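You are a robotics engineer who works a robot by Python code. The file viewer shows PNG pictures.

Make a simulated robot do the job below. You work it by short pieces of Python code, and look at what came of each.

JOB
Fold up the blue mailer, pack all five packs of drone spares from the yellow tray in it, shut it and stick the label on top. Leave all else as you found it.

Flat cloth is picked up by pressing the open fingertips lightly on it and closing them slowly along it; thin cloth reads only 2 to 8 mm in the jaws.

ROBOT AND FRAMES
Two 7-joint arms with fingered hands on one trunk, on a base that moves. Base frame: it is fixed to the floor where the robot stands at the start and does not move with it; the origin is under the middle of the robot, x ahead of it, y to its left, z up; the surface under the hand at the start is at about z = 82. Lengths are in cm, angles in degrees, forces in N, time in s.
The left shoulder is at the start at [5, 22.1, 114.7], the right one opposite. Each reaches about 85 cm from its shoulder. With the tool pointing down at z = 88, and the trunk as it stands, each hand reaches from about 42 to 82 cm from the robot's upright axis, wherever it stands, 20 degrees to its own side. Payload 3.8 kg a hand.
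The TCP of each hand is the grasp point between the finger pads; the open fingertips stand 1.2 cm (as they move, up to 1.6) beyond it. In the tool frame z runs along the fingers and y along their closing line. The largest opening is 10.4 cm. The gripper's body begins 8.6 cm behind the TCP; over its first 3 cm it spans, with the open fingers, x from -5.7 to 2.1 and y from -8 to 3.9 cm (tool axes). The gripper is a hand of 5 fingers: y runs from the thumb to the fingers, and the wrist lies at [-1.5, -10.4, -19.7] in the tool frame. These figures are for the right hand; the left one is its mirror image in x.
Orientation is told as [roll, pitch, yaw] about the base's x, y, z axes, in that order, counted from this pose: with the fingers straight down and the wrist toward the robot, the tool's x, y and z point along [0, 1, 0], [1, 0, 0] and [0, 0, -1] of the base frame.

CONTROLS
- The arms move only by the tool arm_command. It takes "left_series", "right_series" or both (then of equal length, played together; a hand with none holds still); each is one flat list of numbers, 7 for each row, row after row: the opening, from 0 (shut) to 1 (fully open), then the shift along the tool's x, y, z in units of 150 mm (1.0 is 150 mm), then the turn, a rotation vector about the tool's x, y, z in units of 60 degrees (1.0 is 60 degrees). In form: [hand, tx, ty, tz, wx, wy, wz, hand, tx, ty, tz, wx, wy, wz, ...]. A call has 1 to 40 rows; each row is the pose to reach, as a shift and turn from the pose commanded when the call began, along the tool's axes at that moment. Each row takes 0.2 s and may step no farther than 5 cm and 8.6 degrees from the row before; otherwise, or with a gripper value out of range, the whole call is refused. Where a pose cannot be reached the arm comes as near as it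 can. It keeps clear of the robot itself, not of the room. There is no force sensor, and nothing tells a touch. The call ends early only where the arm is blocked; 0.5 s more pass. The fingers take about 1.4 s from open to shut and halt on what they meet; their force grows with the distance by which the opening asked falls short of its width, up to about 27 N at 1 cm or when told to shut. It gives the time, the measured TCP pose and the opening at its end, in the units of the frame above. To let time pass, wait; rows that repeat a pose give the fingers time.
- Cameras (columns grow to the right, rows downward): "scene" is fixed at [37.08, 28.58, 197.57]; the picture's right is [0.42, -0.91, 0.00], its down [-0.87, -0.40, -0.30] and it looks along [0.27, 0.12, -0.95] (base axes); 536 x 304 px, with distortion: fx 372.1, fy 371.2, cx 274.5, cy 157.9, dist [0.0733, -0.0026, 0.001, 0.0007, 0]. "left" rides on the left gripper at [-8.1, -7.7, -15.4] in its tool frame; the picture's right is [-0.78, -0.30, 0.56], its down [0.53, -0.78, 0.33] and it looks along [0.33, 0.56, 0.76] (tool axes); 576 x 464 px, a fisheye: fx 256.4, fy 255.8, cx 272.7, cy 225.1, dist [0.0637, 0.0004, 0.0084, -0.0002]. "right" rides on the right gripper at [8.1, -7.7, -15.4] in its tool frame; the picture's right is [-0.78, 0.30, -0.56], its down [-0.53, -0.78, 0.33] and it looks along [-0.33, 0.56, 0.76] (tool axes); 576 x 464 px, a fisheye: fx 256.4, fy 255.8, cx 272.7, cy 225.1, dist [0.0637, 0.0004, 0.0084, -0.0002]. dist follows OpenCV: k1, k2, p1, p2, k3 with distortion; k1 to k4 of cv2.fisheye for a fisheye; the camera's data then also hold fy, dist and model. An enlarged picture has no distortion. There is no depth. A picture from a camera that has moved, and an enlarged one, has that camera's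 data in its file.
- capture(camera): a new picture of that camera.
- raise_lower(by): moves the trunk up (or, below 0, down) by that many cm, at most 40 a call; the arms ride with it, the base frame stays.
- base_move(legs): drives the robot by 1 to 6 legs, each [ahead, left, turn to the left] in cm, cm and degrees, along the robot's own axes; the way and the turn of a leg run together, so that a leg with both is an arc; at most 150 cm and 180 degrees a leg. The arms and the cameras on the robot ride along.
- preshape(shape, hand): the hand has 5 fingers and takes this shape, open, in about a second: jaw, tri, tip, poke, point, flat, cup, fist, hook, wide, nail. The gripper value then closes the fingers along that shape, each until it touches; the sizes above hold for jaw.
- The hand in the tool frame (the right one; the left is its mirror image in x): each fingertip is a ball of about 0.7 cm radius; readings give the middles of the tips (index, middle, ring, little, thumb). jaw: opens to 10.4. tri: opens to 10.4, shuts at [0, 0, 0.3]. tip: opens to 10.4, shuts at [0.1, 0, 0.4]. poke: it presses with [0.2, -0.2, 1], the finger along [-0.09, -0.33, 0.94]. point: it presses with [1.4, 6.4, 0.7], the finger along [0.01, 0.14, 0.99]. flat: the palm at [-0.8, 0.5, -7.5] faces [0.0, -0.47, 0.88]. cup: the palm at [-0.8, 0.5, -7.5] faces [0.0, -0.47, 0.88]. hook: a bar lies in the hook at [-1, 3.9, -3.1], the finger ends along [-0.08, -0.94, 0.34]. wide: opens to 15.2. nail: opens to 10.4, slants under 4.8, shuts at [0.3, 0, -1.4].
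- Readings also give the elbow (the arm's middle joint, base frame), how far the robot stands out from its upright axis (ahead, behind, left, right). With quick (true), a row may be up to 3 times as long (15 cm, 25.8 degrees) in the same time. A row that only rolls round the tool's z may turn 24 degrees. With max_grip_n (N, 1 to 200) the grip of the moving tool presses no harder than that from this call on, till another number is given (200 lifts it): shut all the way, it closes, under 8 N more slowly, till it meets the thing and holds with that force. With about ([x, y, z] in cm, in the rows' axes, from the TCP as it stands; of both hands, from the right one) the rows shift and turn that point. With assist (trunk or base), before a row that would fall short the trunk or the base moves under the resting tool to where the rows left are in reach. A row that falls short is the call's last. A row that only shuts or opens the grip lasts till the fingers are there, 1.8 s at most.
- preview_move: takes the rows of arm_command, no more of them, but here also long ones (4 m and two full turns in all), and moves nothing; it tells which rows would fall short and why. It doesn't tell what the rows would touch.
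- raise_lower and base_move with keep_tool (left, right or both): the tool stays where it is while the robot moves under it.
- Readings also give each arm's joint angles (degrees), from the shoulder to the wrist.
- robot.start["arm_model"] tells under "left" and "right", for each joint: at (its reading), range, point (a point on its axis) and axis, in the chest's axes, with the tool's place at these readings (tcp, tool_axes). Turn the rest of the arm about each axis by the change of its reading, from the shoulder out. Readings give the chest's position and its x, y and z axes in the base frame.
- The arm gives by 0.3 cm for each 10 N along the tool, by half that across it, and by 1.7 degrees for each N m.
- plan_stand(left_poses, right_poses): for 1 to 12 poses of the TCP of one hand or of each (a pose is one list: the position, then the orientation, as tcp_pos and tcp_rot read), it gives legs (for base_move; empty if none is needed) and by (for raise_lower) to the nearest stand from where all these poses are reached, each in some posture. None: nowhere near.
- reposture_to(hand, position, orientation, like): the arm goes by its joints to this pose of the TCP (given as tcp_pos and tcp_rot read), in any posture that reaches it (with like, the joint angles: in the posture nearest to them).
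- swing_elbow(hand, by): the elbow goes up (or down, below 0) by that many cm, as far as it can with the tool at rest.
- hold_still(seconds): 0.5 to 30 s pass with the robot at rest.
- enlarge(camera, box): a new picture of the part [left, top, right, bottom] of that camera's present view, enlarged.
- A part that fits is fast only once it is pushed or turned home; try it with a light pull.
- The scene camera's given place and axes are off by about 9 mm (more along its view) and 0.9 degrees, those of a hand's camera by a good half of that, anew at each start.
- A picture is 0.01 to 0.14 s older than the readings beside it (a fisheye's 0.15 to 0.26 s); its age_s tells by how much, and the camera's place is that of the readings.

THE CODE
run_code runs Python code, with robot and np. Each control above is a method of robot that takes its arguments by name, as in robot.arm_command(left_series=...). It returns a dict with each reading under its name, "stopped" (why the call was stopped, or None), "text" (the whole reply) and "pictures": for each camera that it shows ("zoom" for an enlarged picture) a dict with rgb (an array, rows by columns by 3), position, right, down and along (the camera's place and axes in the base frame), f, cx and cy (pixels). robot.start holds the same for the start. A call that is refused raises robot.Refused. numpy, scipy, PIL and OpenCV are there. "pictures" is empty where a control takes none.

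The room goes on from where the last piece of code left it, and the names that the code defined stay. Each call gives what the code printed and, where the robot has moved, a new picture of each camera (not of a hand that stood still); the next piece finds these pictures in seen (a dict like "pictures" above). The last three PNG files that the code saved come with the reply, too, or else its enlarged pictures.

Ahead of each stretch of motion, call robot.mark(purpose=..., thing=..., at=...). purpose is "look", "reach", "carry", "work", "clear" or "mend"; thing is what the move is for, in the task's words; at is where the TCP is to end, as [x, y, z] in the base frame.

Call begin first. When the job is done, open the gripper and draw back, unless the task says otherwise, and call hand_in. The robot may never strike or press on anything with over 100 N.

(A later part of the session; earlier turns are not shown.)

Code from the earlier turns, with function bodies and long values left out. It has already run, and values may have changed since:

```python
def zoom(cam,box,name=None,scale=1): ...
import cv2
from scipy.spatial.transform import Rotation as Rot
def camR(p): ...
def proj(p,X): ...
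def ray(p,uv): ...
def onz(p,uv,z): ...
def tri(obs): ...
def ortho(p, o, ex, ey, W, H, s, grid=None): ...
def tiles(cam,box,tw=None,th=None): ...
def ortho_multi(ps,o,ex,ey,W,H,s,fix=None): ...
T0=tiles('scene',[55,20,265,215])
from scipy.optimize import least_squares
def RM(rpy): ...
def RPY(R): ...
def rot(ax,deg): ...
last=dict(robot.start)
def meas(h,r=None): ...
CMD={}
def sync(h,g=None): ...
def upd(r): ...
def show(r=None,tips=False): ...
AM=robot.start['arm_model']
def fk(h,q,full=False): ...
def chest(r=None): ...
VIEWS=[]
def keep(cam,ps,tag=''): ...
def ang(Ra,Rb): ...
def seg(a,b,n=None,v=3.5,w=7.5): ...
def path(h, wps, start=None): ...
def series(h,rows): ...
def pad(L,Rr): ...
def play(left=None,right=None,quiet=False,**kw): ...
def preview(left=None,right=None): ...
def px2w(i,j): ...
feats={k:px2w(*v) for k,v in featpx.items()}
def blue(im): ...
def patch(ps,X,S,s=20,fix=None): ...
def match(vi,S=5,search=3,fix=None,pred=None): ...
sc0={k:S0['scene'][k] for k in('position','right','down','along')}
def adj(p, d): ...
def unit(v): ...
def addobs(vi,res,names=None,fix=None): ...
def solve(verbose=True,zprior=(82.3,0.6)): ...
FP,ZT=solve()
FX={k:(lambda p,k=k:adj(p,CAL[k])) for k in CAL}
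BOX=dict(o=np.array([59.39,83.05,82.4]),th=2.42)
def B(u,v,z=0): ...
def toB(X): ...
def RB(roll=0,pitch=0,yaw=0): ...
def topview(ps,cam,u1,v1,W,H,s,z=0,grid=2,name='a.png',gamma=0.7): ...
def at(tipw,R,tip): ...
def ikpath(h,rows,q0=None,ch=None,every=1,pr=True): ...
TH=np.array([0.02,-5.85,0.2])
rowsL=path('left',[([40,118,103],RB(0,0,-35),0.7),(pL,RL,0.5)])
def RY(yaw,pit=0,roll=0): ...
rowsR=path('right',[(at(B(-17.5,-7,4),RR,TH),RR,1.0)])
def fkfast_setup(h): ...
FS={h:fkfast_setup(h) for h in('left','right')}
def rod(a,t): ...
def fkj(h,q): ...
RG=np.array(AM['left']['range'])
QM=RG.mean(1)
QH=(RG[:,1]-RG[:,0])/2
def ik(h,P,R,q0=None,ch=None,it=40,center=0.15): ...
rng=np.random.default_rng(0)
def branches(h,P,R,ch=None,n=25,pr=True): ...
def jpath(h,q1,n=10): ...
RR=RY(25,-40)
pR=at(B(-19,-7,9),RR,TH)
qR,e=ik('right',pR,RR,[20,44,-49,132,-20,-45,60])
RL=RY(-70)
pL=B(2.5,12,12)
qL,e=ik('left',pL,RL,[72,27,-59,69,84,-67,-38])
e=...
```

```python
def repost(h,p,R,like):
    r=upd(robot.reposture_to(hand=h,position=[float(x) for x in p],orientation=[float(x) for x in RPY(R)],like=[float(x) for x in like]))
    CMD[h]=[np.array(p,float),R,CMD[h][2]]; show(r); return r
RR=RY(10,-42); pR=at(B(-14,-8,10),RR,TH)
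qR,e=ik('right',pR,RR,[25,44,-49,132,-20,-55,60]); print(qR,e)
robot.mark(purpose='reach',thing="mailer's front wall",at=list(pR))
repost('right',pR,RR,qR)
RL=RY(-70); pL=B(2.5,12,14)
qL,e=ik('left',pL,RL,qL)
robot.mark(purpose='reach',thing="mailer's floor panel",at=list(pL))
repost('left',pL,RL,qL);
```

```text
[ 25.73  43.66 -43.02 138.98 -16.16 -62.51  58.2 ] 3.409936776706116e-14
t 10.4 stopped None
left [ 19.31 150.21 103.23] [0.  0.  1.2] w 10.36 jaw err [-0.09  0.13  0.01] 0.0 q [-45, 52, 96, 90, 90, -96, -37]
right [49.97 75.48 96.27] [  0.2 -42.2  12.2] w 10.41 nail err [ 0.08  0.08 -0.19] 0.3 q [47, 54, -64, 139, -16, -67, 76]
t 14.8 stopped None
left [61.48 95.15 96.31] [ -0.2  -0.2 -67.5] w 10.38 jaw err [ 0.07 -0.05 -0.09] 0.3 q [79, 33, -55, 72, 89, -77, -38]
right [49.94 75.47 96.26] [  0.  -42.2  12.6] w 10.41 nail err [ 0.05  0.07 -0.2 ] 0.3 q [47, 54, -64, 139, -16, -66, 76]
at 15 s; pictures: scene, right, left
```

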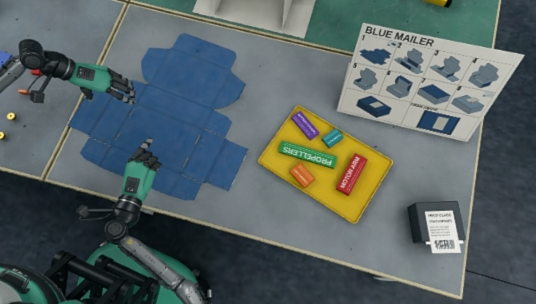

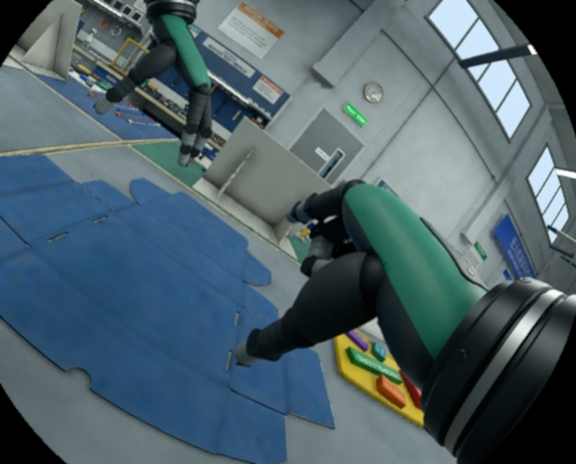

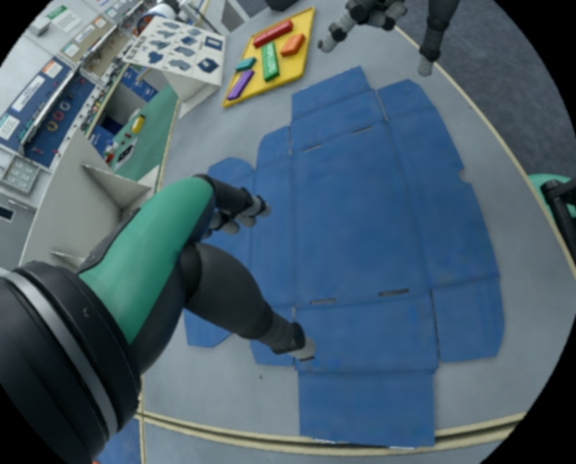

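```python
keep('right',tiles('right',[0,140,350,464],140,113),'hover')
keep('left',tiles('left',[180,60,520,460],140,113),'hover')
off=lambda X:(lambda s,d:s['position']+d*(ZT-s['position'][2])/d[2])(FX['scene'](sc0),camR(FX['scene'](sc0)).T@(camR(sc0)@unit(X-np.array(sc0['position']))))
for vi in(4,5):
    fx=FX[VIEWS[vi]['cam']]; res=match(vi,fix=fx,pred=off,search=1)
    good=[(k,mx,Y,d) for k,mx,Y,d in res if mx>0.95 and np.linalg.norm(Y-off(feats[k]))<0.9]
    print(vi,[(k,np.round((Y-off(feats[k]))[:2],2).tolist()) for k,mx,Y,d in good])
    addobs(vi,good,fix=fx)
FP,ZT=solve()
def boxfit():
    s=[FP[k] for k in('slotLb','slotLf','slotRb','slotRf')]; d=FP['flapLb']+FP['flapLf']-FP['flapRb']-FP['flapRf']
    return np.mean(s,0),np.degrees(np.arctan2(-d[0],d[1]))
print(boxfit())
zoom('left',[310,0,470,129],'a.png',1.6)
zoom('right',[80,0,260,180],'b.png',1.6)
```

```text
4 [('tuckL', [-0.35, -0.05]), ('tuckR', [-0.25, 0.1]), ('dustL1', [-0.35, -0.15]), ('dustL2', [-0.4, -0.15]), ('dustR1', [-0.15, 0.05]), ('dustR2', [-0.25, 0.15]), ('bearL', [-0.25, -0.15]), ('flapLb', [-0.2, -0.3]), ('flapRb', [-0.1, 0.05]), ('flapRf', [0.0, 0.1]), ('fearR', [0.0, 0.05]), ('notch', [-0.05, 0.0]), ('slotLb', [-0.2, -0.05]), ('slotLf', [-0.15, -0.05]), ('slotRb', [-0.1, 0.1]), ('cutLb', [-0.25, -0.15]), ('cutRf', [0.0, 0.05]), ('lidL', [-0.4, -0.05]), ('lidR', [-0.2, 0.15])]
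5 [('dustL1', [0.1, 0.25]), ('dustL2', [-0.05, 0.3]), ('bearL', [0.0, 0.35]), ('flapLb', [0.05, 0.4]), ('flapLf', [0.05, 0.4]), ('fearL', [0.1, 0.4]), ('notch', [0.05, 0.75]), ('slotLb', [-0.15, 0.4]), ('slotLf', [-0.05, 0.45]), ('cutLf', [0.0, 0.4])]
scene [-0.35  0.42  1.29  0.22 -0.89 -0.31] sd [0.22 0.24 0.29 0.1  0.11 0.09]
left [-0.32 -0.12 -0.05  0.16  0.25 -0.75] sd [0.12 0.11 0.12 0.1  0.1  0.1 ]
right [-0.17 -0.24  0.32 -0.03 -0.12 -0.49] sd [0.11 0.1  0.11 0.08 0.09 0.07]
z 82.3483777566971 0.11350088689692277 rms 0.6473577524489442
[[ 0.01  0.04  0.   -0.02  0.02  0.06]
 [ 0.   -0.    0.   -0.01  0.01  0.  ]
 [-0.02 -0.02 -0.02  0.03 -0.04 -0.09]
 [ 0.   -0.    0.01 -0.   -0.02  0.01]
 [ 0.01  0.02  0.02 -0.02  0.02  0.04]
 [-0.02 -0.04 -0.02  0.04  0.01 -0.27]]
(array([59.58, 83.29, 82.35]), np.float64(2.3883789642462188))
at 15 s; pictures: a.png, b.png
```

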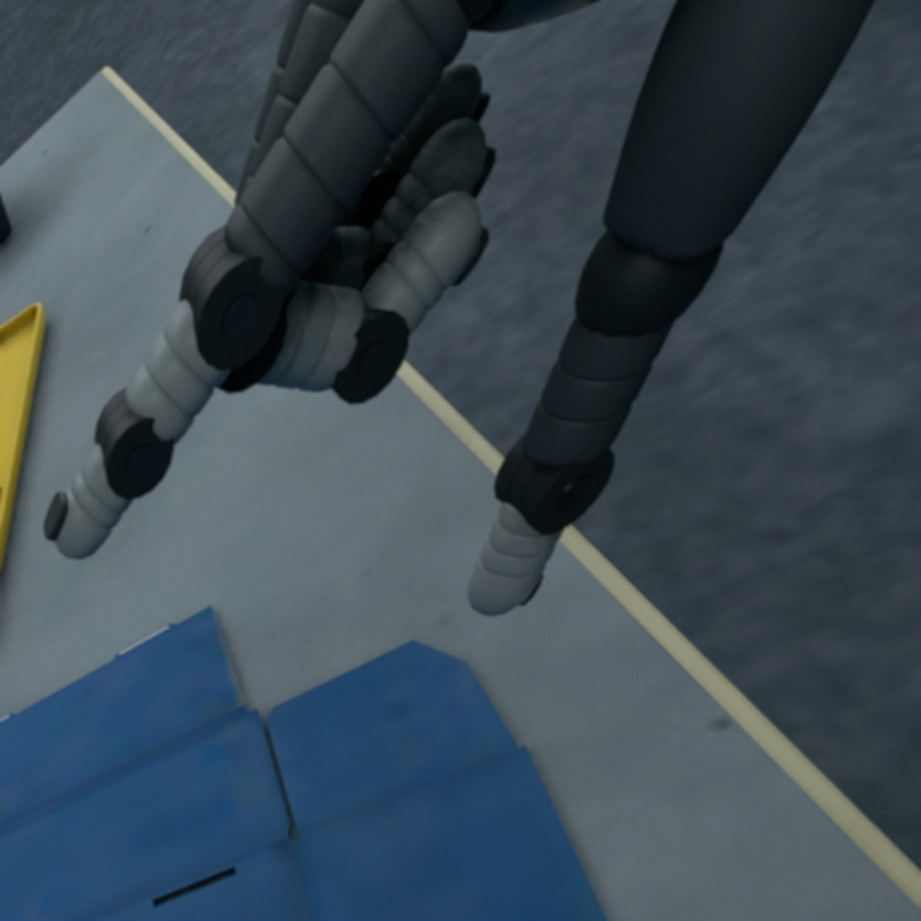

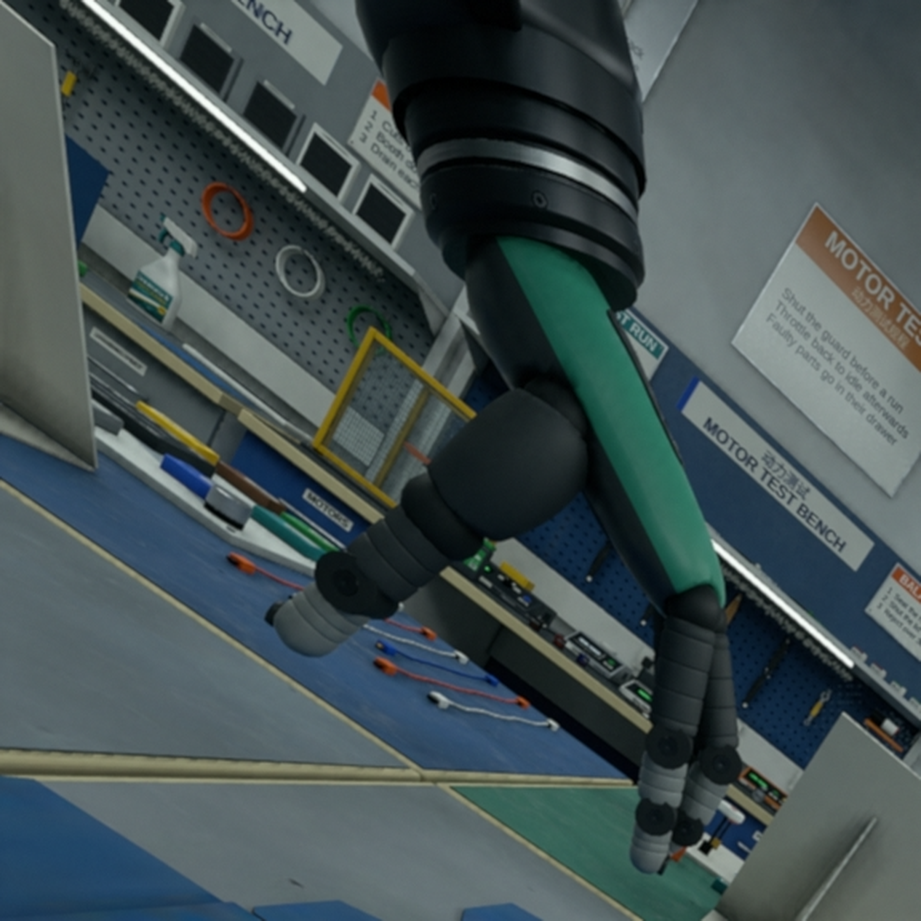

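```python
BOX['o'],BOX['th']=boxfit()
def tipsW(h,r=None):
    r=r or last; p,R=meas(h,r); return p+np.array(r[h+'_fingertips'])@R.T
RL=RY(-70); RR=RY(10,-35)
rowsL=path('left',[(B(2.5,7,2.2),RL,0.55,2.0)])
rowsR=path('right',[(at(B(-17.6,-7,2.8),RR,[0,-2.9,-0.4]),RR,0.42,1.5)])
preview(rowsL,rowsR)
robot.mark(purpose='reach',thing="mailer's front wall",at=list(rowsR[-1][0]))
play(rowsL,rowsR); show(tips=True)
print(toB(tipsW('left')),toB(tipsW('right')))
def zoomat(cam,X,w=None,name='a.png',scale=1.6):
    p=FX[cam](robot.capture(camera=cam)['pictures'][cam]); uv=proj(p,X)[0]
    W,H=(536,304) if cam=='scene' else (576,464); w=w or (90 if cam=='scene' else 100); h=int(w*H/W)
    x0=int(np.clip(uv[0]-w/2,0,W-w)); y0=int(np.clip(uv[1]-h/2,0,H-h))
    return zoom(cam,[x0,y0,x0+w,y0+h],name,scale)
zl=zoomat('left',tipsW('right')[4]+[1,0,1],110,'a.png'); zr=zoomat('right',tipsW('right')[4]+[1,0,0],150,'b.png')
```

```text
every row is in reach
left fingertips at the last pose, as now bent (base frame): [[63.4, 84.8, 84.3], [65.1, 85.4, 84.2], [66.7, 85.9, 84.6], [67.9, 86.8, 86.5], [59.5, 95.8, 84.3]]
right fingertips at the last pose, as now bent (base frame): [[49.6, 77.2, 89.6], [42.2, 74.6, 90.2], [41.7, 72.9, 90.6], [41.5, 71.7, 91.1], [40.1, 75.1, 82.9]]
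t 16.9 stopped None
left [61.75 90.49 84.37] [  0.1  -0.2 -67.5] w 5.34 jaw err [-0.04  0.1  -0.18] 0.2 q [70, 26, -60, 67, 84, -64, -41]
right [44.82 75.98 86.46] [  0.  -35.4  12.5] w 3.96 nail err [-0.01 -0.14 -0.02] 0.4 q [37, 53, -72, 137, -28, -67, 80]
t 16.9 stopped None
left [61.75 90.49 84.37] [  0.1  -0.2 -67.5] w 5.34 jaw err [-0.04  0.1  -0.18] 0.2 q [70, 26, -60, 67, 84, -64, -41]
   tips [[-0.55, 3.31, 0.35], [1.03, 3.64, 0.41], [2.68, 3.55, -0.02], [4.21, 3.79, -1.21], [0.04, -3.32, 0.22]]
right [44.82 75.98 86.46] [  0.  -35.4  12.5] w 3.96 nail err [-0.01 -0.14 -0.02] 0.4 q [37, 53, -72, 137, -28, -67, 80]
   tips [[0.16, 2.51, -1.39], [-0.89, -0.24, -4.96], [-2.45, -0.7, -5.63], [-3.72, -0.75, -6.25], [0.17, -2.56, -1.49]]
[[ 3.09  3.8   1.68]
 [ 4.69  4.04  1.63]
 [ 6.2   4.69  2.06]
 [ 7.72  4.99  3.25]
 [ 1.36 10.23  1.79]] [[-13.86  -6.32   6.7 ]
 [-17.92  -8.11   8.02]
 [-18.39  -9.78   8.3 ]
 [-18.57 -11.1    8.77]
 [-17.99  -7.04   3.84]]
at 17 s; pictures: scene, right, left, a.png, b.png
```

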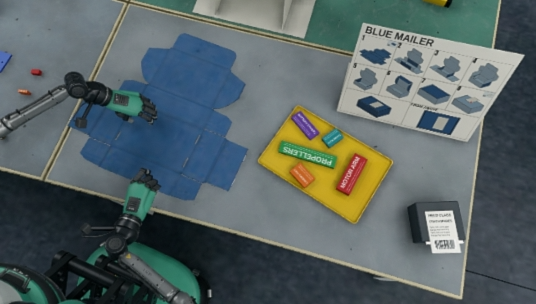

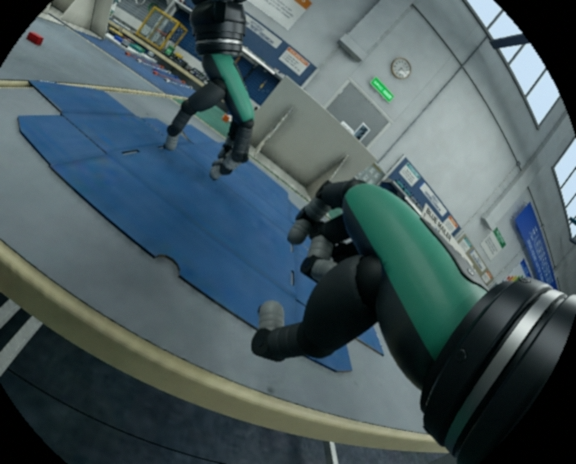

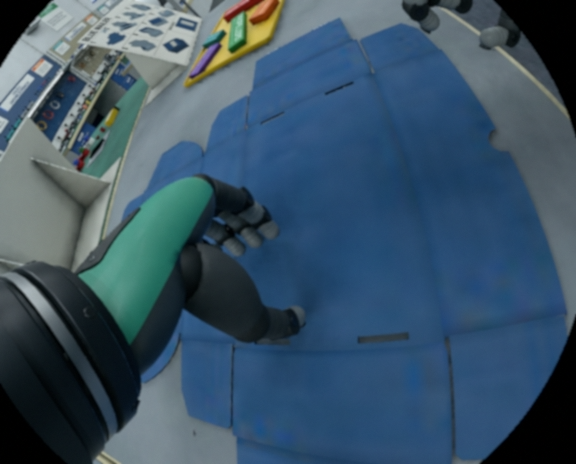

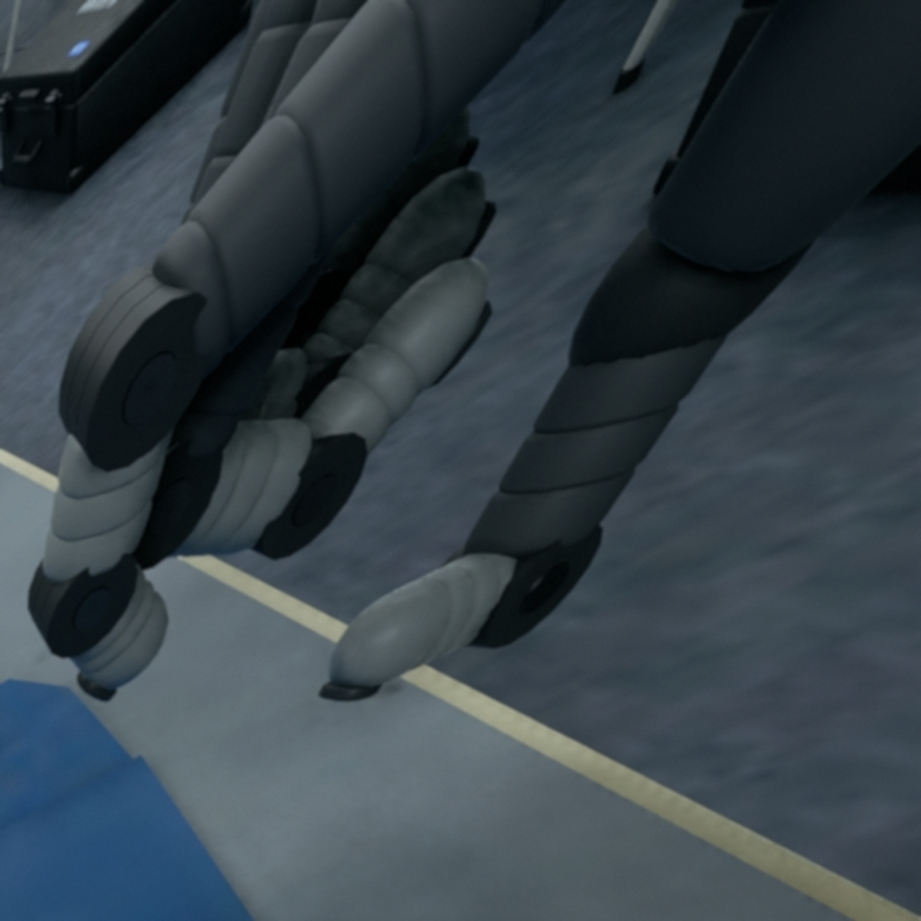

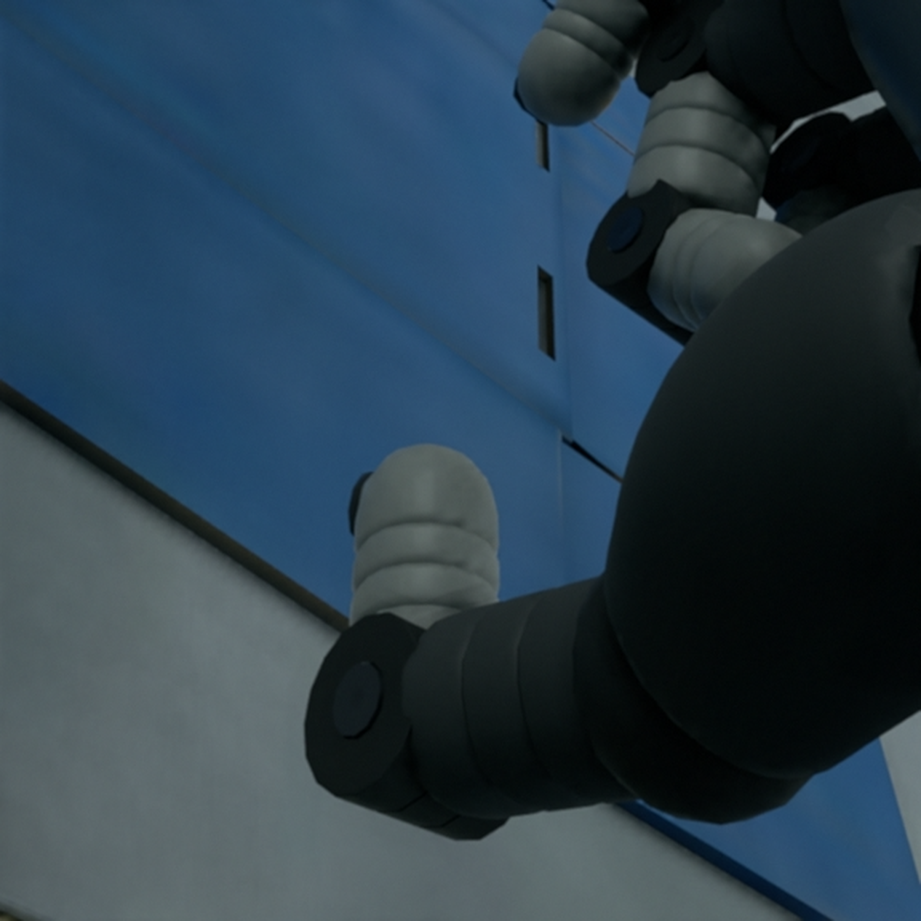

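```python
def toT(h,X): p,R=meas(h); return (np.array(X)-p)@R
def px(uv,s=1.6): return (np.array(uv,float)+.5)/s-.5
ZL,ZR=FX['left'](zl),FX['right'](zr)
X,e=tri([(ZL,px([548,586])),(ZR,px([357,700]))]); print('IP disc',toT('right',X),toB(X),e)
X,e=tri([(ZL,px([378,648])),(ZR,px([428,508]))]); print('ball',toT('right',X),toB(X),e)
X,e=tri([(ZL,px([325,692])),(ZR,px([365,476]))]); print('nail',toT('right',X),toB(X),e)
p,R=meas('right')
def onplane(pic,uv,o,n):
    d=ray(pic,uv); c=np.array(pic['position']); return c+d*(((np.array(o)-c)@n)/(d@n))[:,None]
print((proj(ZL,tipsW('right'))+.5)*1.6,(proj(ZR,tipsW('right'))+.5)*1.6)
for nm,uv,xx in[('nailfrontnear',[322,692],.6),('nailfront2',[335,683],.2),('nailback',[378,692],.6),('ipbottom',[500,646],.9),('ip idx',[92,607],.9),('idx nail',[108,695],.2),('pip',[148,388],1)]:
    print(nm,toT('right',onplane(ZL,px(uv),p+R[:,0]*xx,R[:,0])[0]))
```

```text
IP disc [ 0.87 -5.07 -2.09] [-20.46  -6.78   2.88] [np.float64(0.01790466338957191), np.float64(0.01790466338958126)]
ball [ 0.27 -2.85 -1.16] [-18.05  -6.95   3.41] [np.float64(0.08524899498742697), np.float64(0.08524899498744923)]
nail [ 0.48 -2.45 -0.35] [-17.3   -6.61   2.98] [np.float64(0.17019538338255588), np.float64(0.17019538338254975)]
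[[157.23 628.32]
 [442.68 291.4 ]
 [438.49 212.36]
 [424.15 139.89]
 [379.16 620.13]] [[ 563.27  117.74]
 [ 786.74  292.54]
 [ 933.29  393.2 ]
 [1064.77  446.65]
 [ 452.73  486.9 ]]
nailfrontnear [ 0.6  -2.01 -0.51]
nailfront2 [ 0.2  -2.63 -0.54]
nailback [ 0.6  -3.45 -0.49]
ipbottom [ 0.9  -5.18 -1.25]
ip idx [ 0.9   4.72 -1.82]
idx nail [ 0.2   2.83 -0.41]
pip [ 1.    5.61 -4.09]
at 17 s; pictures: none, as the robot has not moved
```

```python
NAIL=np.array([0.3,-2.05,-0.47])
RR=RY(0,-7)
rowsL=path('left',[(B(2.5,7,0.9),RL,0.55,0.35)])
rowsR=path('right',[(at(B(-16.9,-7,0.25),RR,NAIL),RR,0.42,1.0)])
robot.mark(purpose='reach',thing="mailer's front wall",at=list(rowsR[-1][0]))
play(rowsL,rowsR,quiet=True); show(tips=True)
def pt(h,loc): p,R=meas(h); return toB(p+R@np.array(loc))
print(toB(tipsW('left')),pt('right',NAIL))
zl=zoomat('left',tipsW('right')[4]+[1,0,0],90,'a.png'); zr=zoomat('right',tipsW('right')[4]+[1,0,-1],110,'b.png'); z3=zoomat('right',tipsW('left')[0]+[0,3,0],90,'c.png')
```

```text
t 18.5 stopped None
left [61.71 90.35 83.54] [  0.2  -0.2 -67.5] w 5.68 jaw err [-0.08 -0.04  0.29] 0.3 q [70, 26, -60, 66, 84, -64, -42]
   tips [[-0.59, 3.4, 0.39], [1.13, 3.55, 0.43], [2.68, 3.55, -0.02], [4.21, 3.79, -1.21], [-0.03, -3.74, 0.33]]
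right [45.12 75.24 82.46] [-0.2 -6.8  2.3] w 4.37 nail err [ 0.03 -0.14  0.08] 0.3 q [44, 43, -64, 128, 10, -85, 70]
   tips [[0.21, 2.87, -1.36], [-0.89, -0.42, -4.71], [-2.56, -0.69, -5.45], [-3.67, -0.81, -6.24], [0.09, -2.88, -1.49]]
[[ 3.04  3.57  0.81]
 [ 4.71  4.02  0.78]
 [ 6.16  4.55  1.23]
 [ 7.67  4.85  2.43]
 [ 1.11 10.46  0.85]] [-16.87  -7.14   0.33]
at 18 s; pictures: scene, right, left, a.png, b.png, c.png
```

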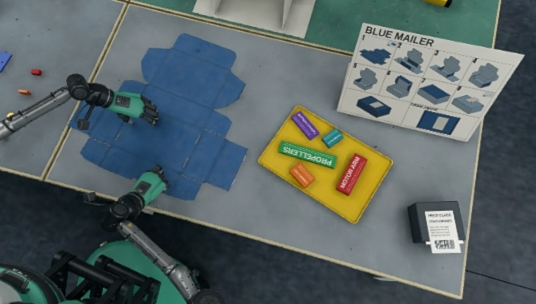

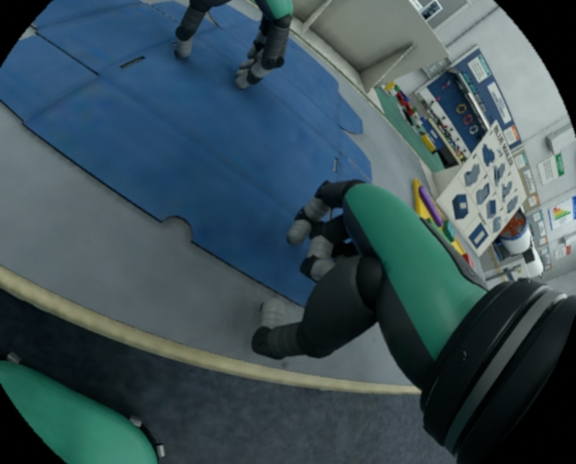

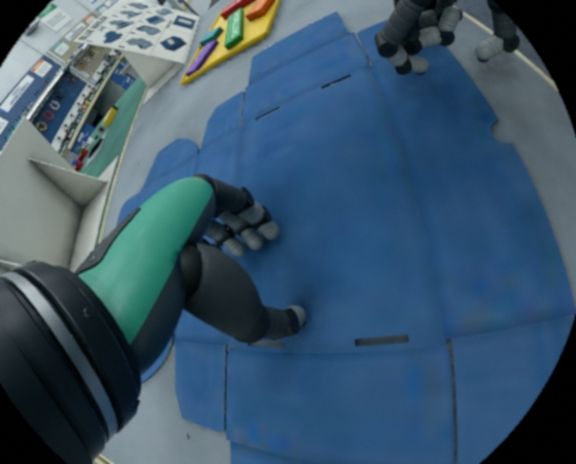

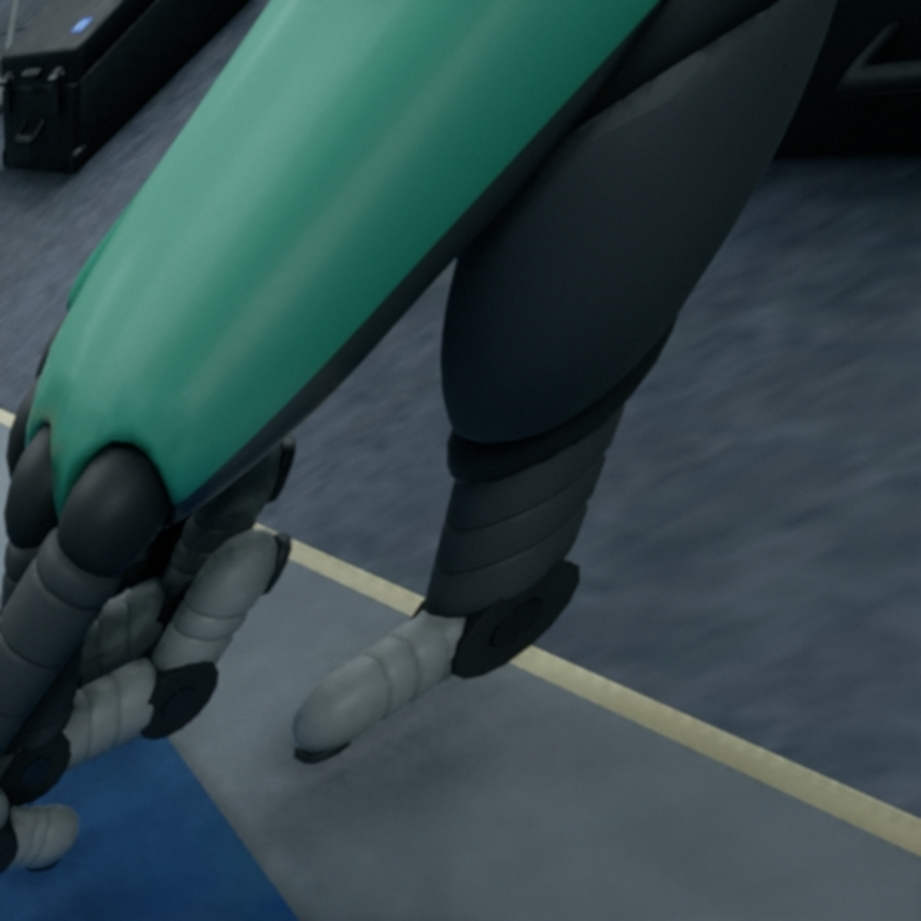

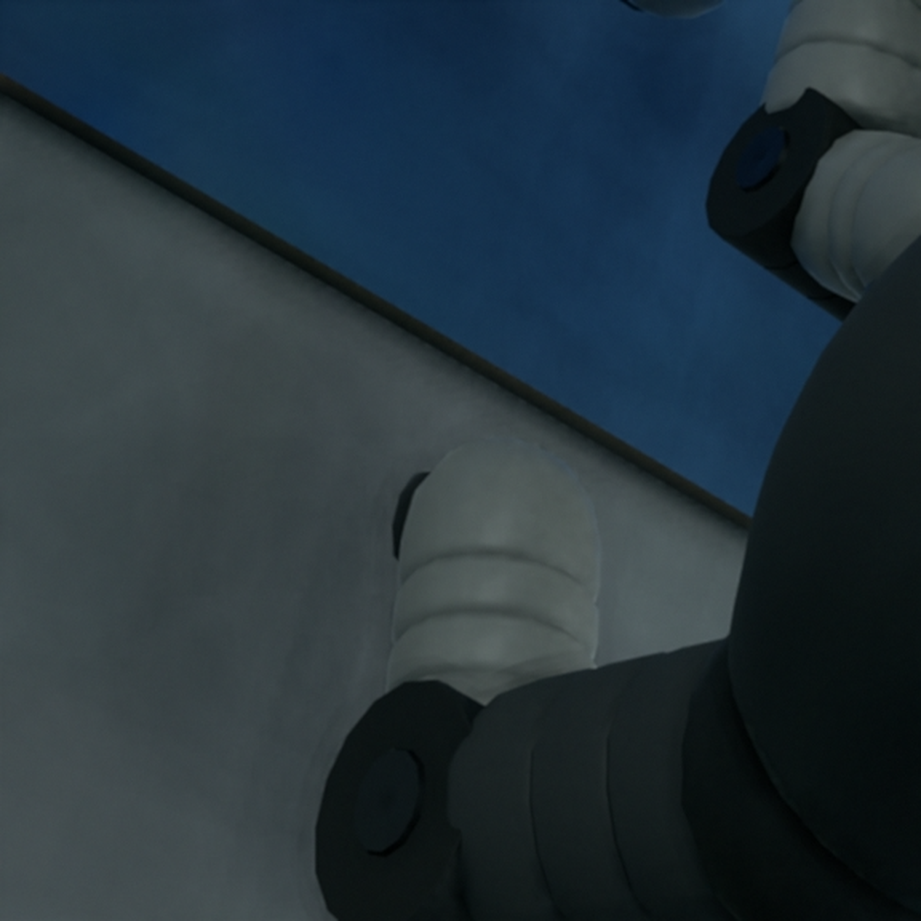

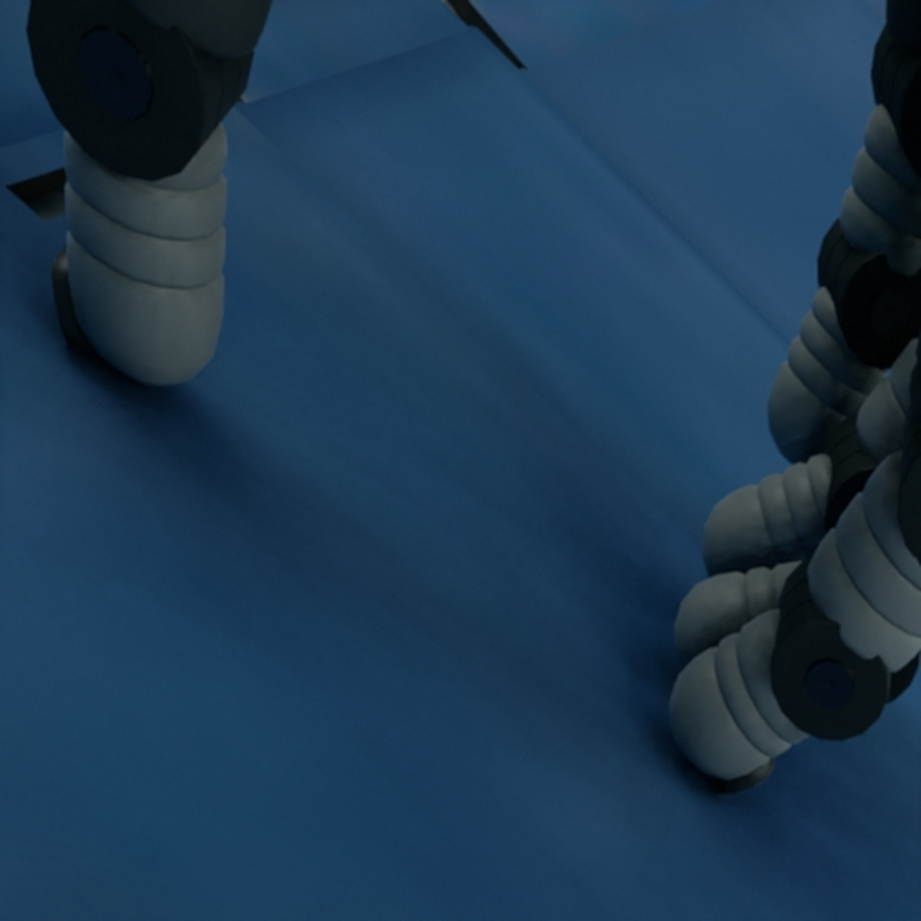

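```python
NAIL=np.array([0.2,-2.35,-0.47])
robot.mark(purpose='work',thing="mailer's front wall",at=list(at(B(-15,-7,1.2),RR,NAIL)))
rowsR=path('right',[(at(B(-16.7,-7,-0.42),RR,NAIL),RR,None,0.4),(at(B(-15.45,-7,-0.42),RR,NAIL),RR,None,0.35)])
play(None,rowsR,quiet=True); show(tips=True)
print(toB(tipsW('left')),pt('right',NAIL))
zl=zoomat('left',tipsW('right')[4]+[1,0,0],90,'a.png'); zr=zoomat('right',tipsW('right')[4]+[1,0,-1],110,'b.png')
```

```text
t 20.3 stopped None
left [61.74 90.36 83.53] [  0.3  -0.4 -67.6] w 5.7 jaw err [-0.05 -0.03  0.28] 0.5 q [69, 26, -60, 66, 84, -63, -42]
   tips [[-0.67, 3.57, 0.4], [1.03, 3.64, 0.42], [2.68, 3.55, -0.02], [4.21, 3.79, -1.21], [0.07, -3.64, 0.2]]
right [46.75 75.61 81.78] [-0.2 -6.8  2.4] w 4.38 nail err [-0.08  0.06  0.03] 0.3 q [45, 41, -64, 124, 10, -83, 68]
   tips [[0.21, 2.87, -1.36], [-0.89, -0.42, -4.71], [-2.56, -0.69, -5.45], [-3.67, -0.81, -6.24], [0.09, -2.98, -1.44]]
[[ 3.05  3.39  0.8 ]
 [ 4.67  3.9   0.79]
 [ 6.18  4.55  1.24]
 [ 7.7   4.86  2.44]
 [ 1.27 10.41  0.96]] [-15.53  -6.94  -0.38]
at 20 s; pictures: scene, right, a.png, b.png
```

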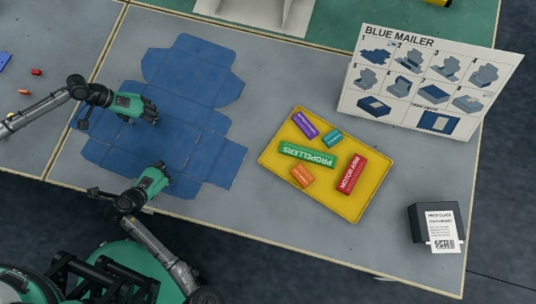

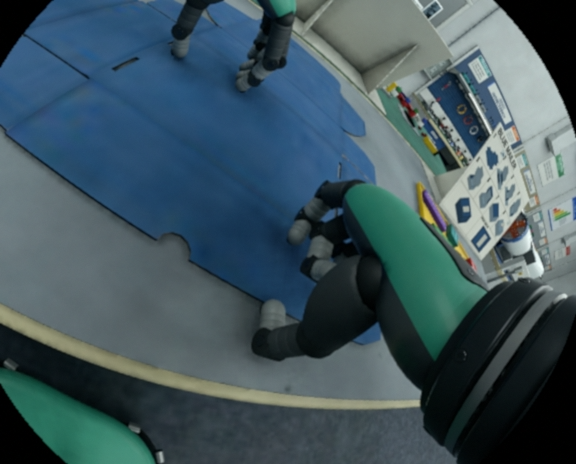

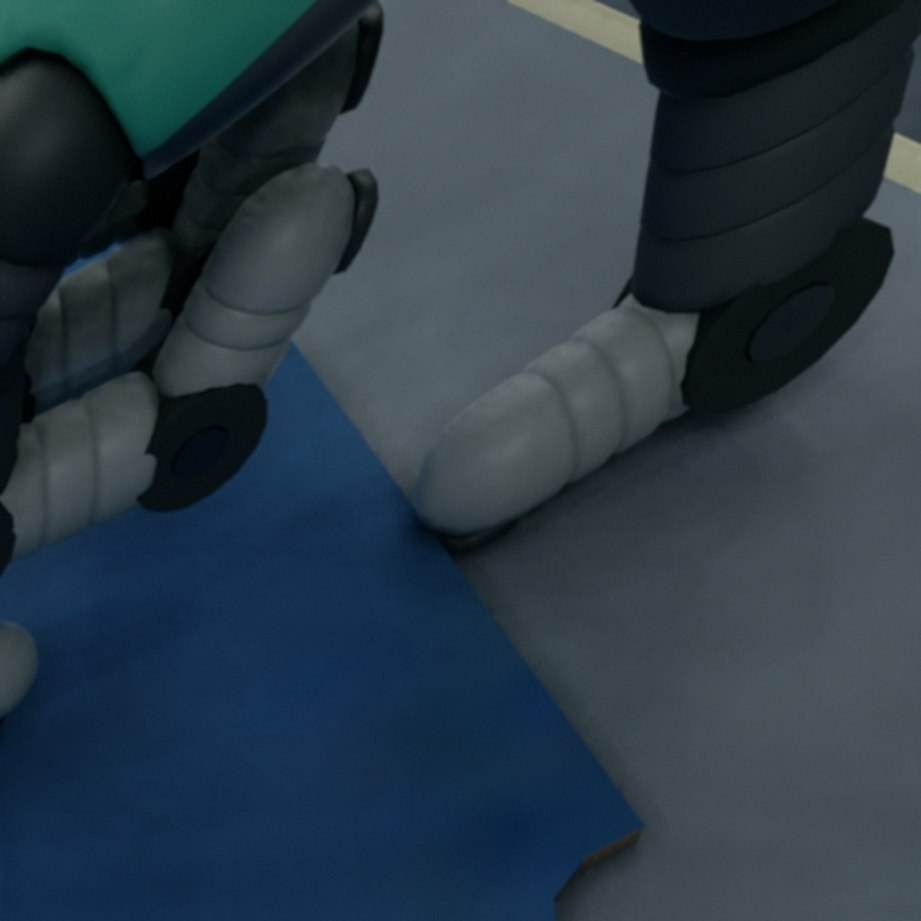

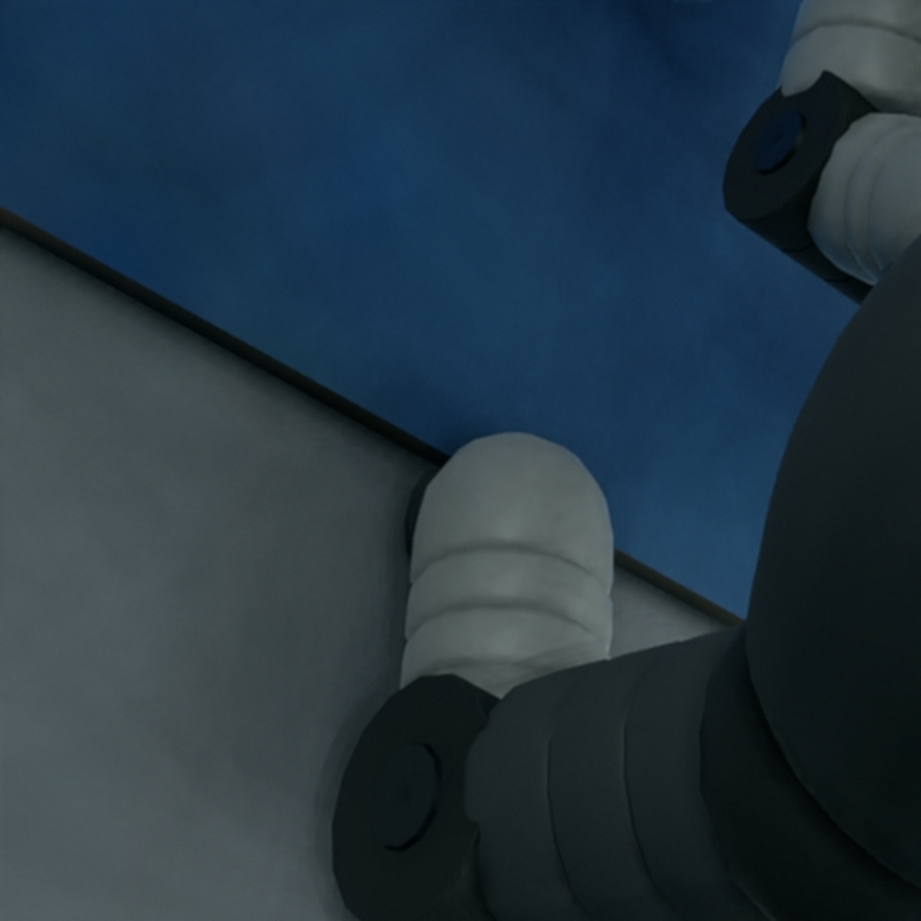

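```python
def arcF(r,a,v=-7,off=0.45):  # point on the outer side of the front wall
    a=np.radians(a); return B(-8.15-r*np.cos(a)-off*np.sin(a),v,r*np.sin(a)-off*np.cos(a))
rowsR=path('right',[(at(arcF(7.1,0),RR,NAIL),RR,None,0.4),(at(arcF(7.0,5),RR,NAIL),RR,None,0.35),(at(arcF(6.85,15),RR,NAIL),RR,None,0.5)])
play(None,rowsR,quiet=True); show(tips=True)
print(toB(tipsW('left')),pt('right',NAIL))
zl=zoomat('left',tipsW('right')[4]+[1,0,0],130,'a.png'); zr=zoomat('right',tipsW('right')[4]+[1,0,-1],130,'b.png')
```

```text
t 22.0 stopped None
left [61.93 90.4  83.34] [  0.3  -0.3 -67.5] w 5.75 jaw err [0.14 0.01 0.09] 0.4 q [70, 26, -60, 66, 84, -64, -42]
   tips [[-0.67, 3.57, 0.4], [1.03, 3.64, 0.42], [2.68, 3.55, -0.02], [4.21, 3.79, -1.21], [0.0, -3.68, 0.32]]
right [47.55 75.66 83.45] [-0.2 -6.9  2.4] w 4.41 nail err [ 0.15  0.08 -0.06] 0.2 q [47, 40, -62, 124, 13, -85, 67]
   tips [[0.21, 2.87, -1.36], [-0.89, -0.42, -4.71], [-2.56, -0.69, -5.45], [-3.67, -0.81, -6.24], [0.13, -2.94, -1.46]]
[[ 3.24  3.42  0.61]
 [ 4.87  3.94  0.6 ]
 [ 6.38  4.59  1.04]
 [ 7.89  4.9   2.24]
 [ 1.38 10.46  0.65]] [-14.73  -6.92   1.29]
at 22 s; pictures: scene, right, a.png, b.png
```

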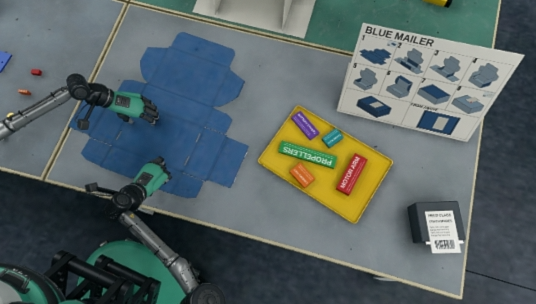

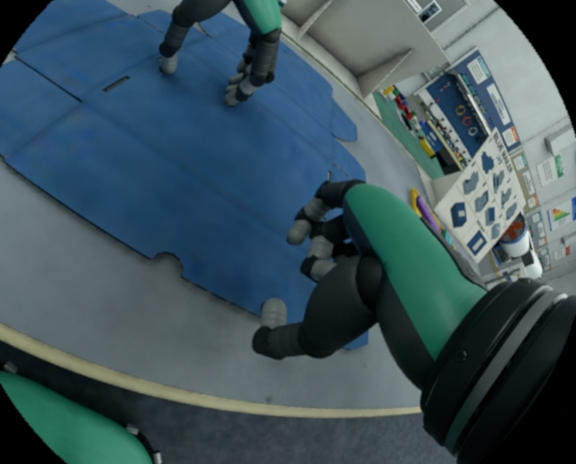

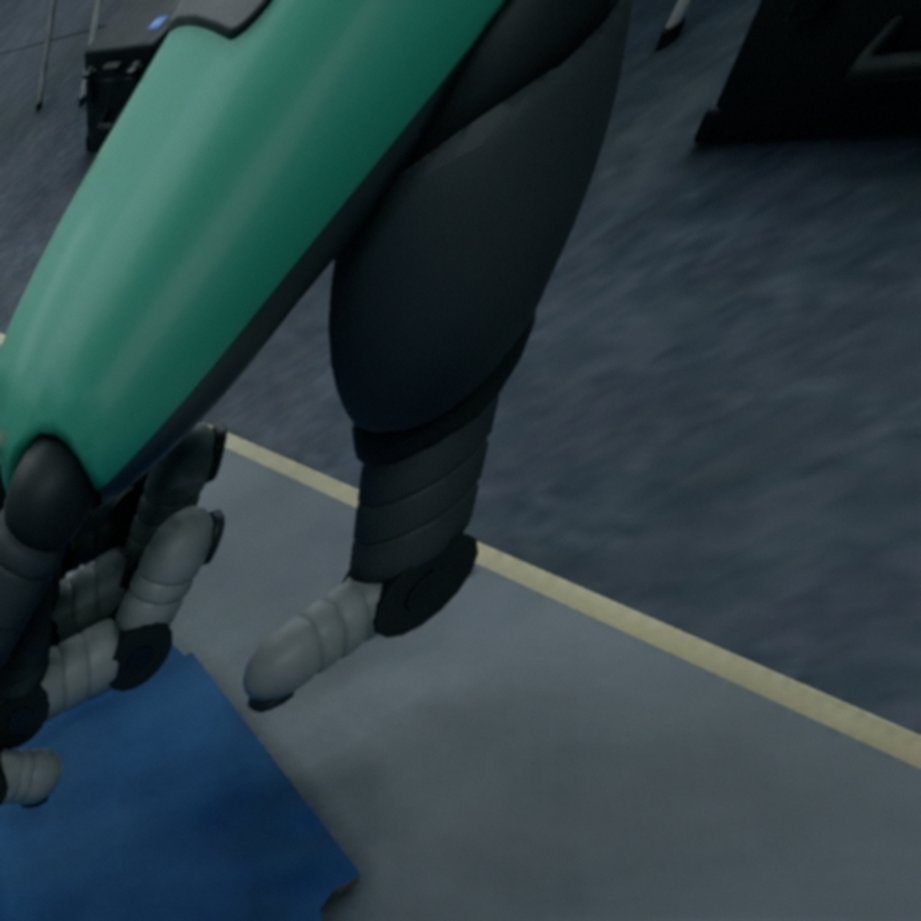

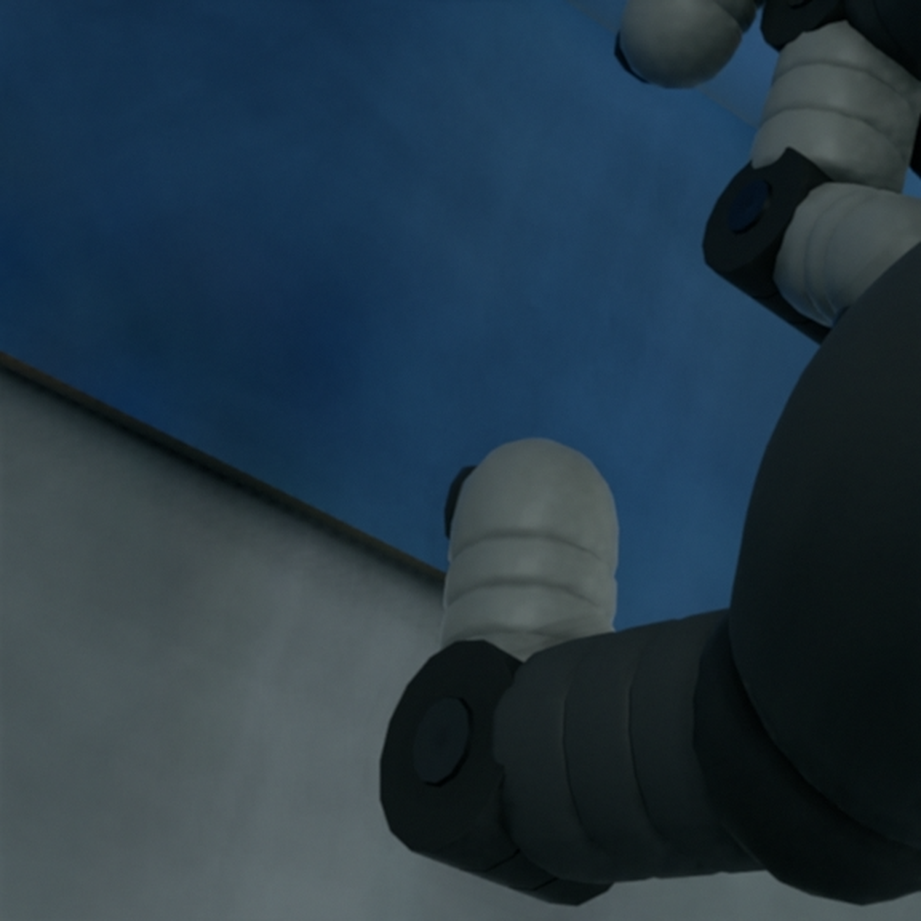

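```python
FB={k:toB(v) for k,v in FP.items()}; BOX0=dict(o=BOX['o'].copy(),th=BOX['th'])
def locate(ps,cam,names=None,search=1.6,S=4,pr=True):
    A=[];Bq=[]
    for k in (names or FB):
        Rz0=rot('z',BOX0['th']); Rz=rot('z',BOX['th']); X0=FP[k]; X=B(*FB[k])
        sel=lambda ps,c,X:[p for p in ps if (lambda uv:(-150<uv[0]<p['rgb'].shape[1]+150) and (-150<uv[1]<p['rgb'].shape[0]+150))(proj(FX[c](p),X)[0])]
        qs=sel(ps,cam,X)
        if not qs: continue
        a=ortho_multi(sel(T0,'scene',X0),X0+Rz0@[S/2,S/2,0],-Rz0[:,1],-Rz0[:,0],S,S,20,FX['scene']); S2=S+2*search
        b=ortho_multi(qs,X+Rz@[S2/2,S2/2,0],-Rz[:,1],-Rz[:,0],S2,S2,20,FX[cam])
        _,mx,_,loc=cv2.minMaxLoc(cv2.matchTemplate(blue(b),blue(a),cv2.TM_CCOEFF_NORMED))
        if mx>0.93: A.append(FB[k][:2]); Bq.append(FB[k][:2]-np.array([loc[1]/20-search,loc[0]/20-search]))
    A=np.array(A);Bq=np.array(Bq)
    f=lambda x:(A@rot('z',x[2])[:2,:2].T+x[:2]-Bq).ravel()/0.07
    s=least_squares(f,[0,0,0],loss='cauchy')
    if pr: print(cam,'shift',s.x,'n',len(A),'inl',int((np.abs(s.fun).reshape(-1,2).max(1)<2).sum()))
    return s.x
def setbox(x): BOX['o']=B(x[0],x[1],0); BOX['th']+=x[2]
Ts=tiles('scene',[60,25,260,205],120,68); xs=locate(Ts,'scene')
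Tl=tiles('left',[170,0,576,440],170,137); xl=locate(Tl,'left')
topview(Ts,'scene',41,31,62,59,14)
z3=zoomat('right',tipsW('left')[0]+[0,3,0],100,'b.png')
```

```text
scene shift [ 0.42 -0.02  1.23] n 21 inl 21
left shift [ 0.44 -0.16  1.23] n 11 inl 8
at 22 s; pictures: a.png, b.png
```

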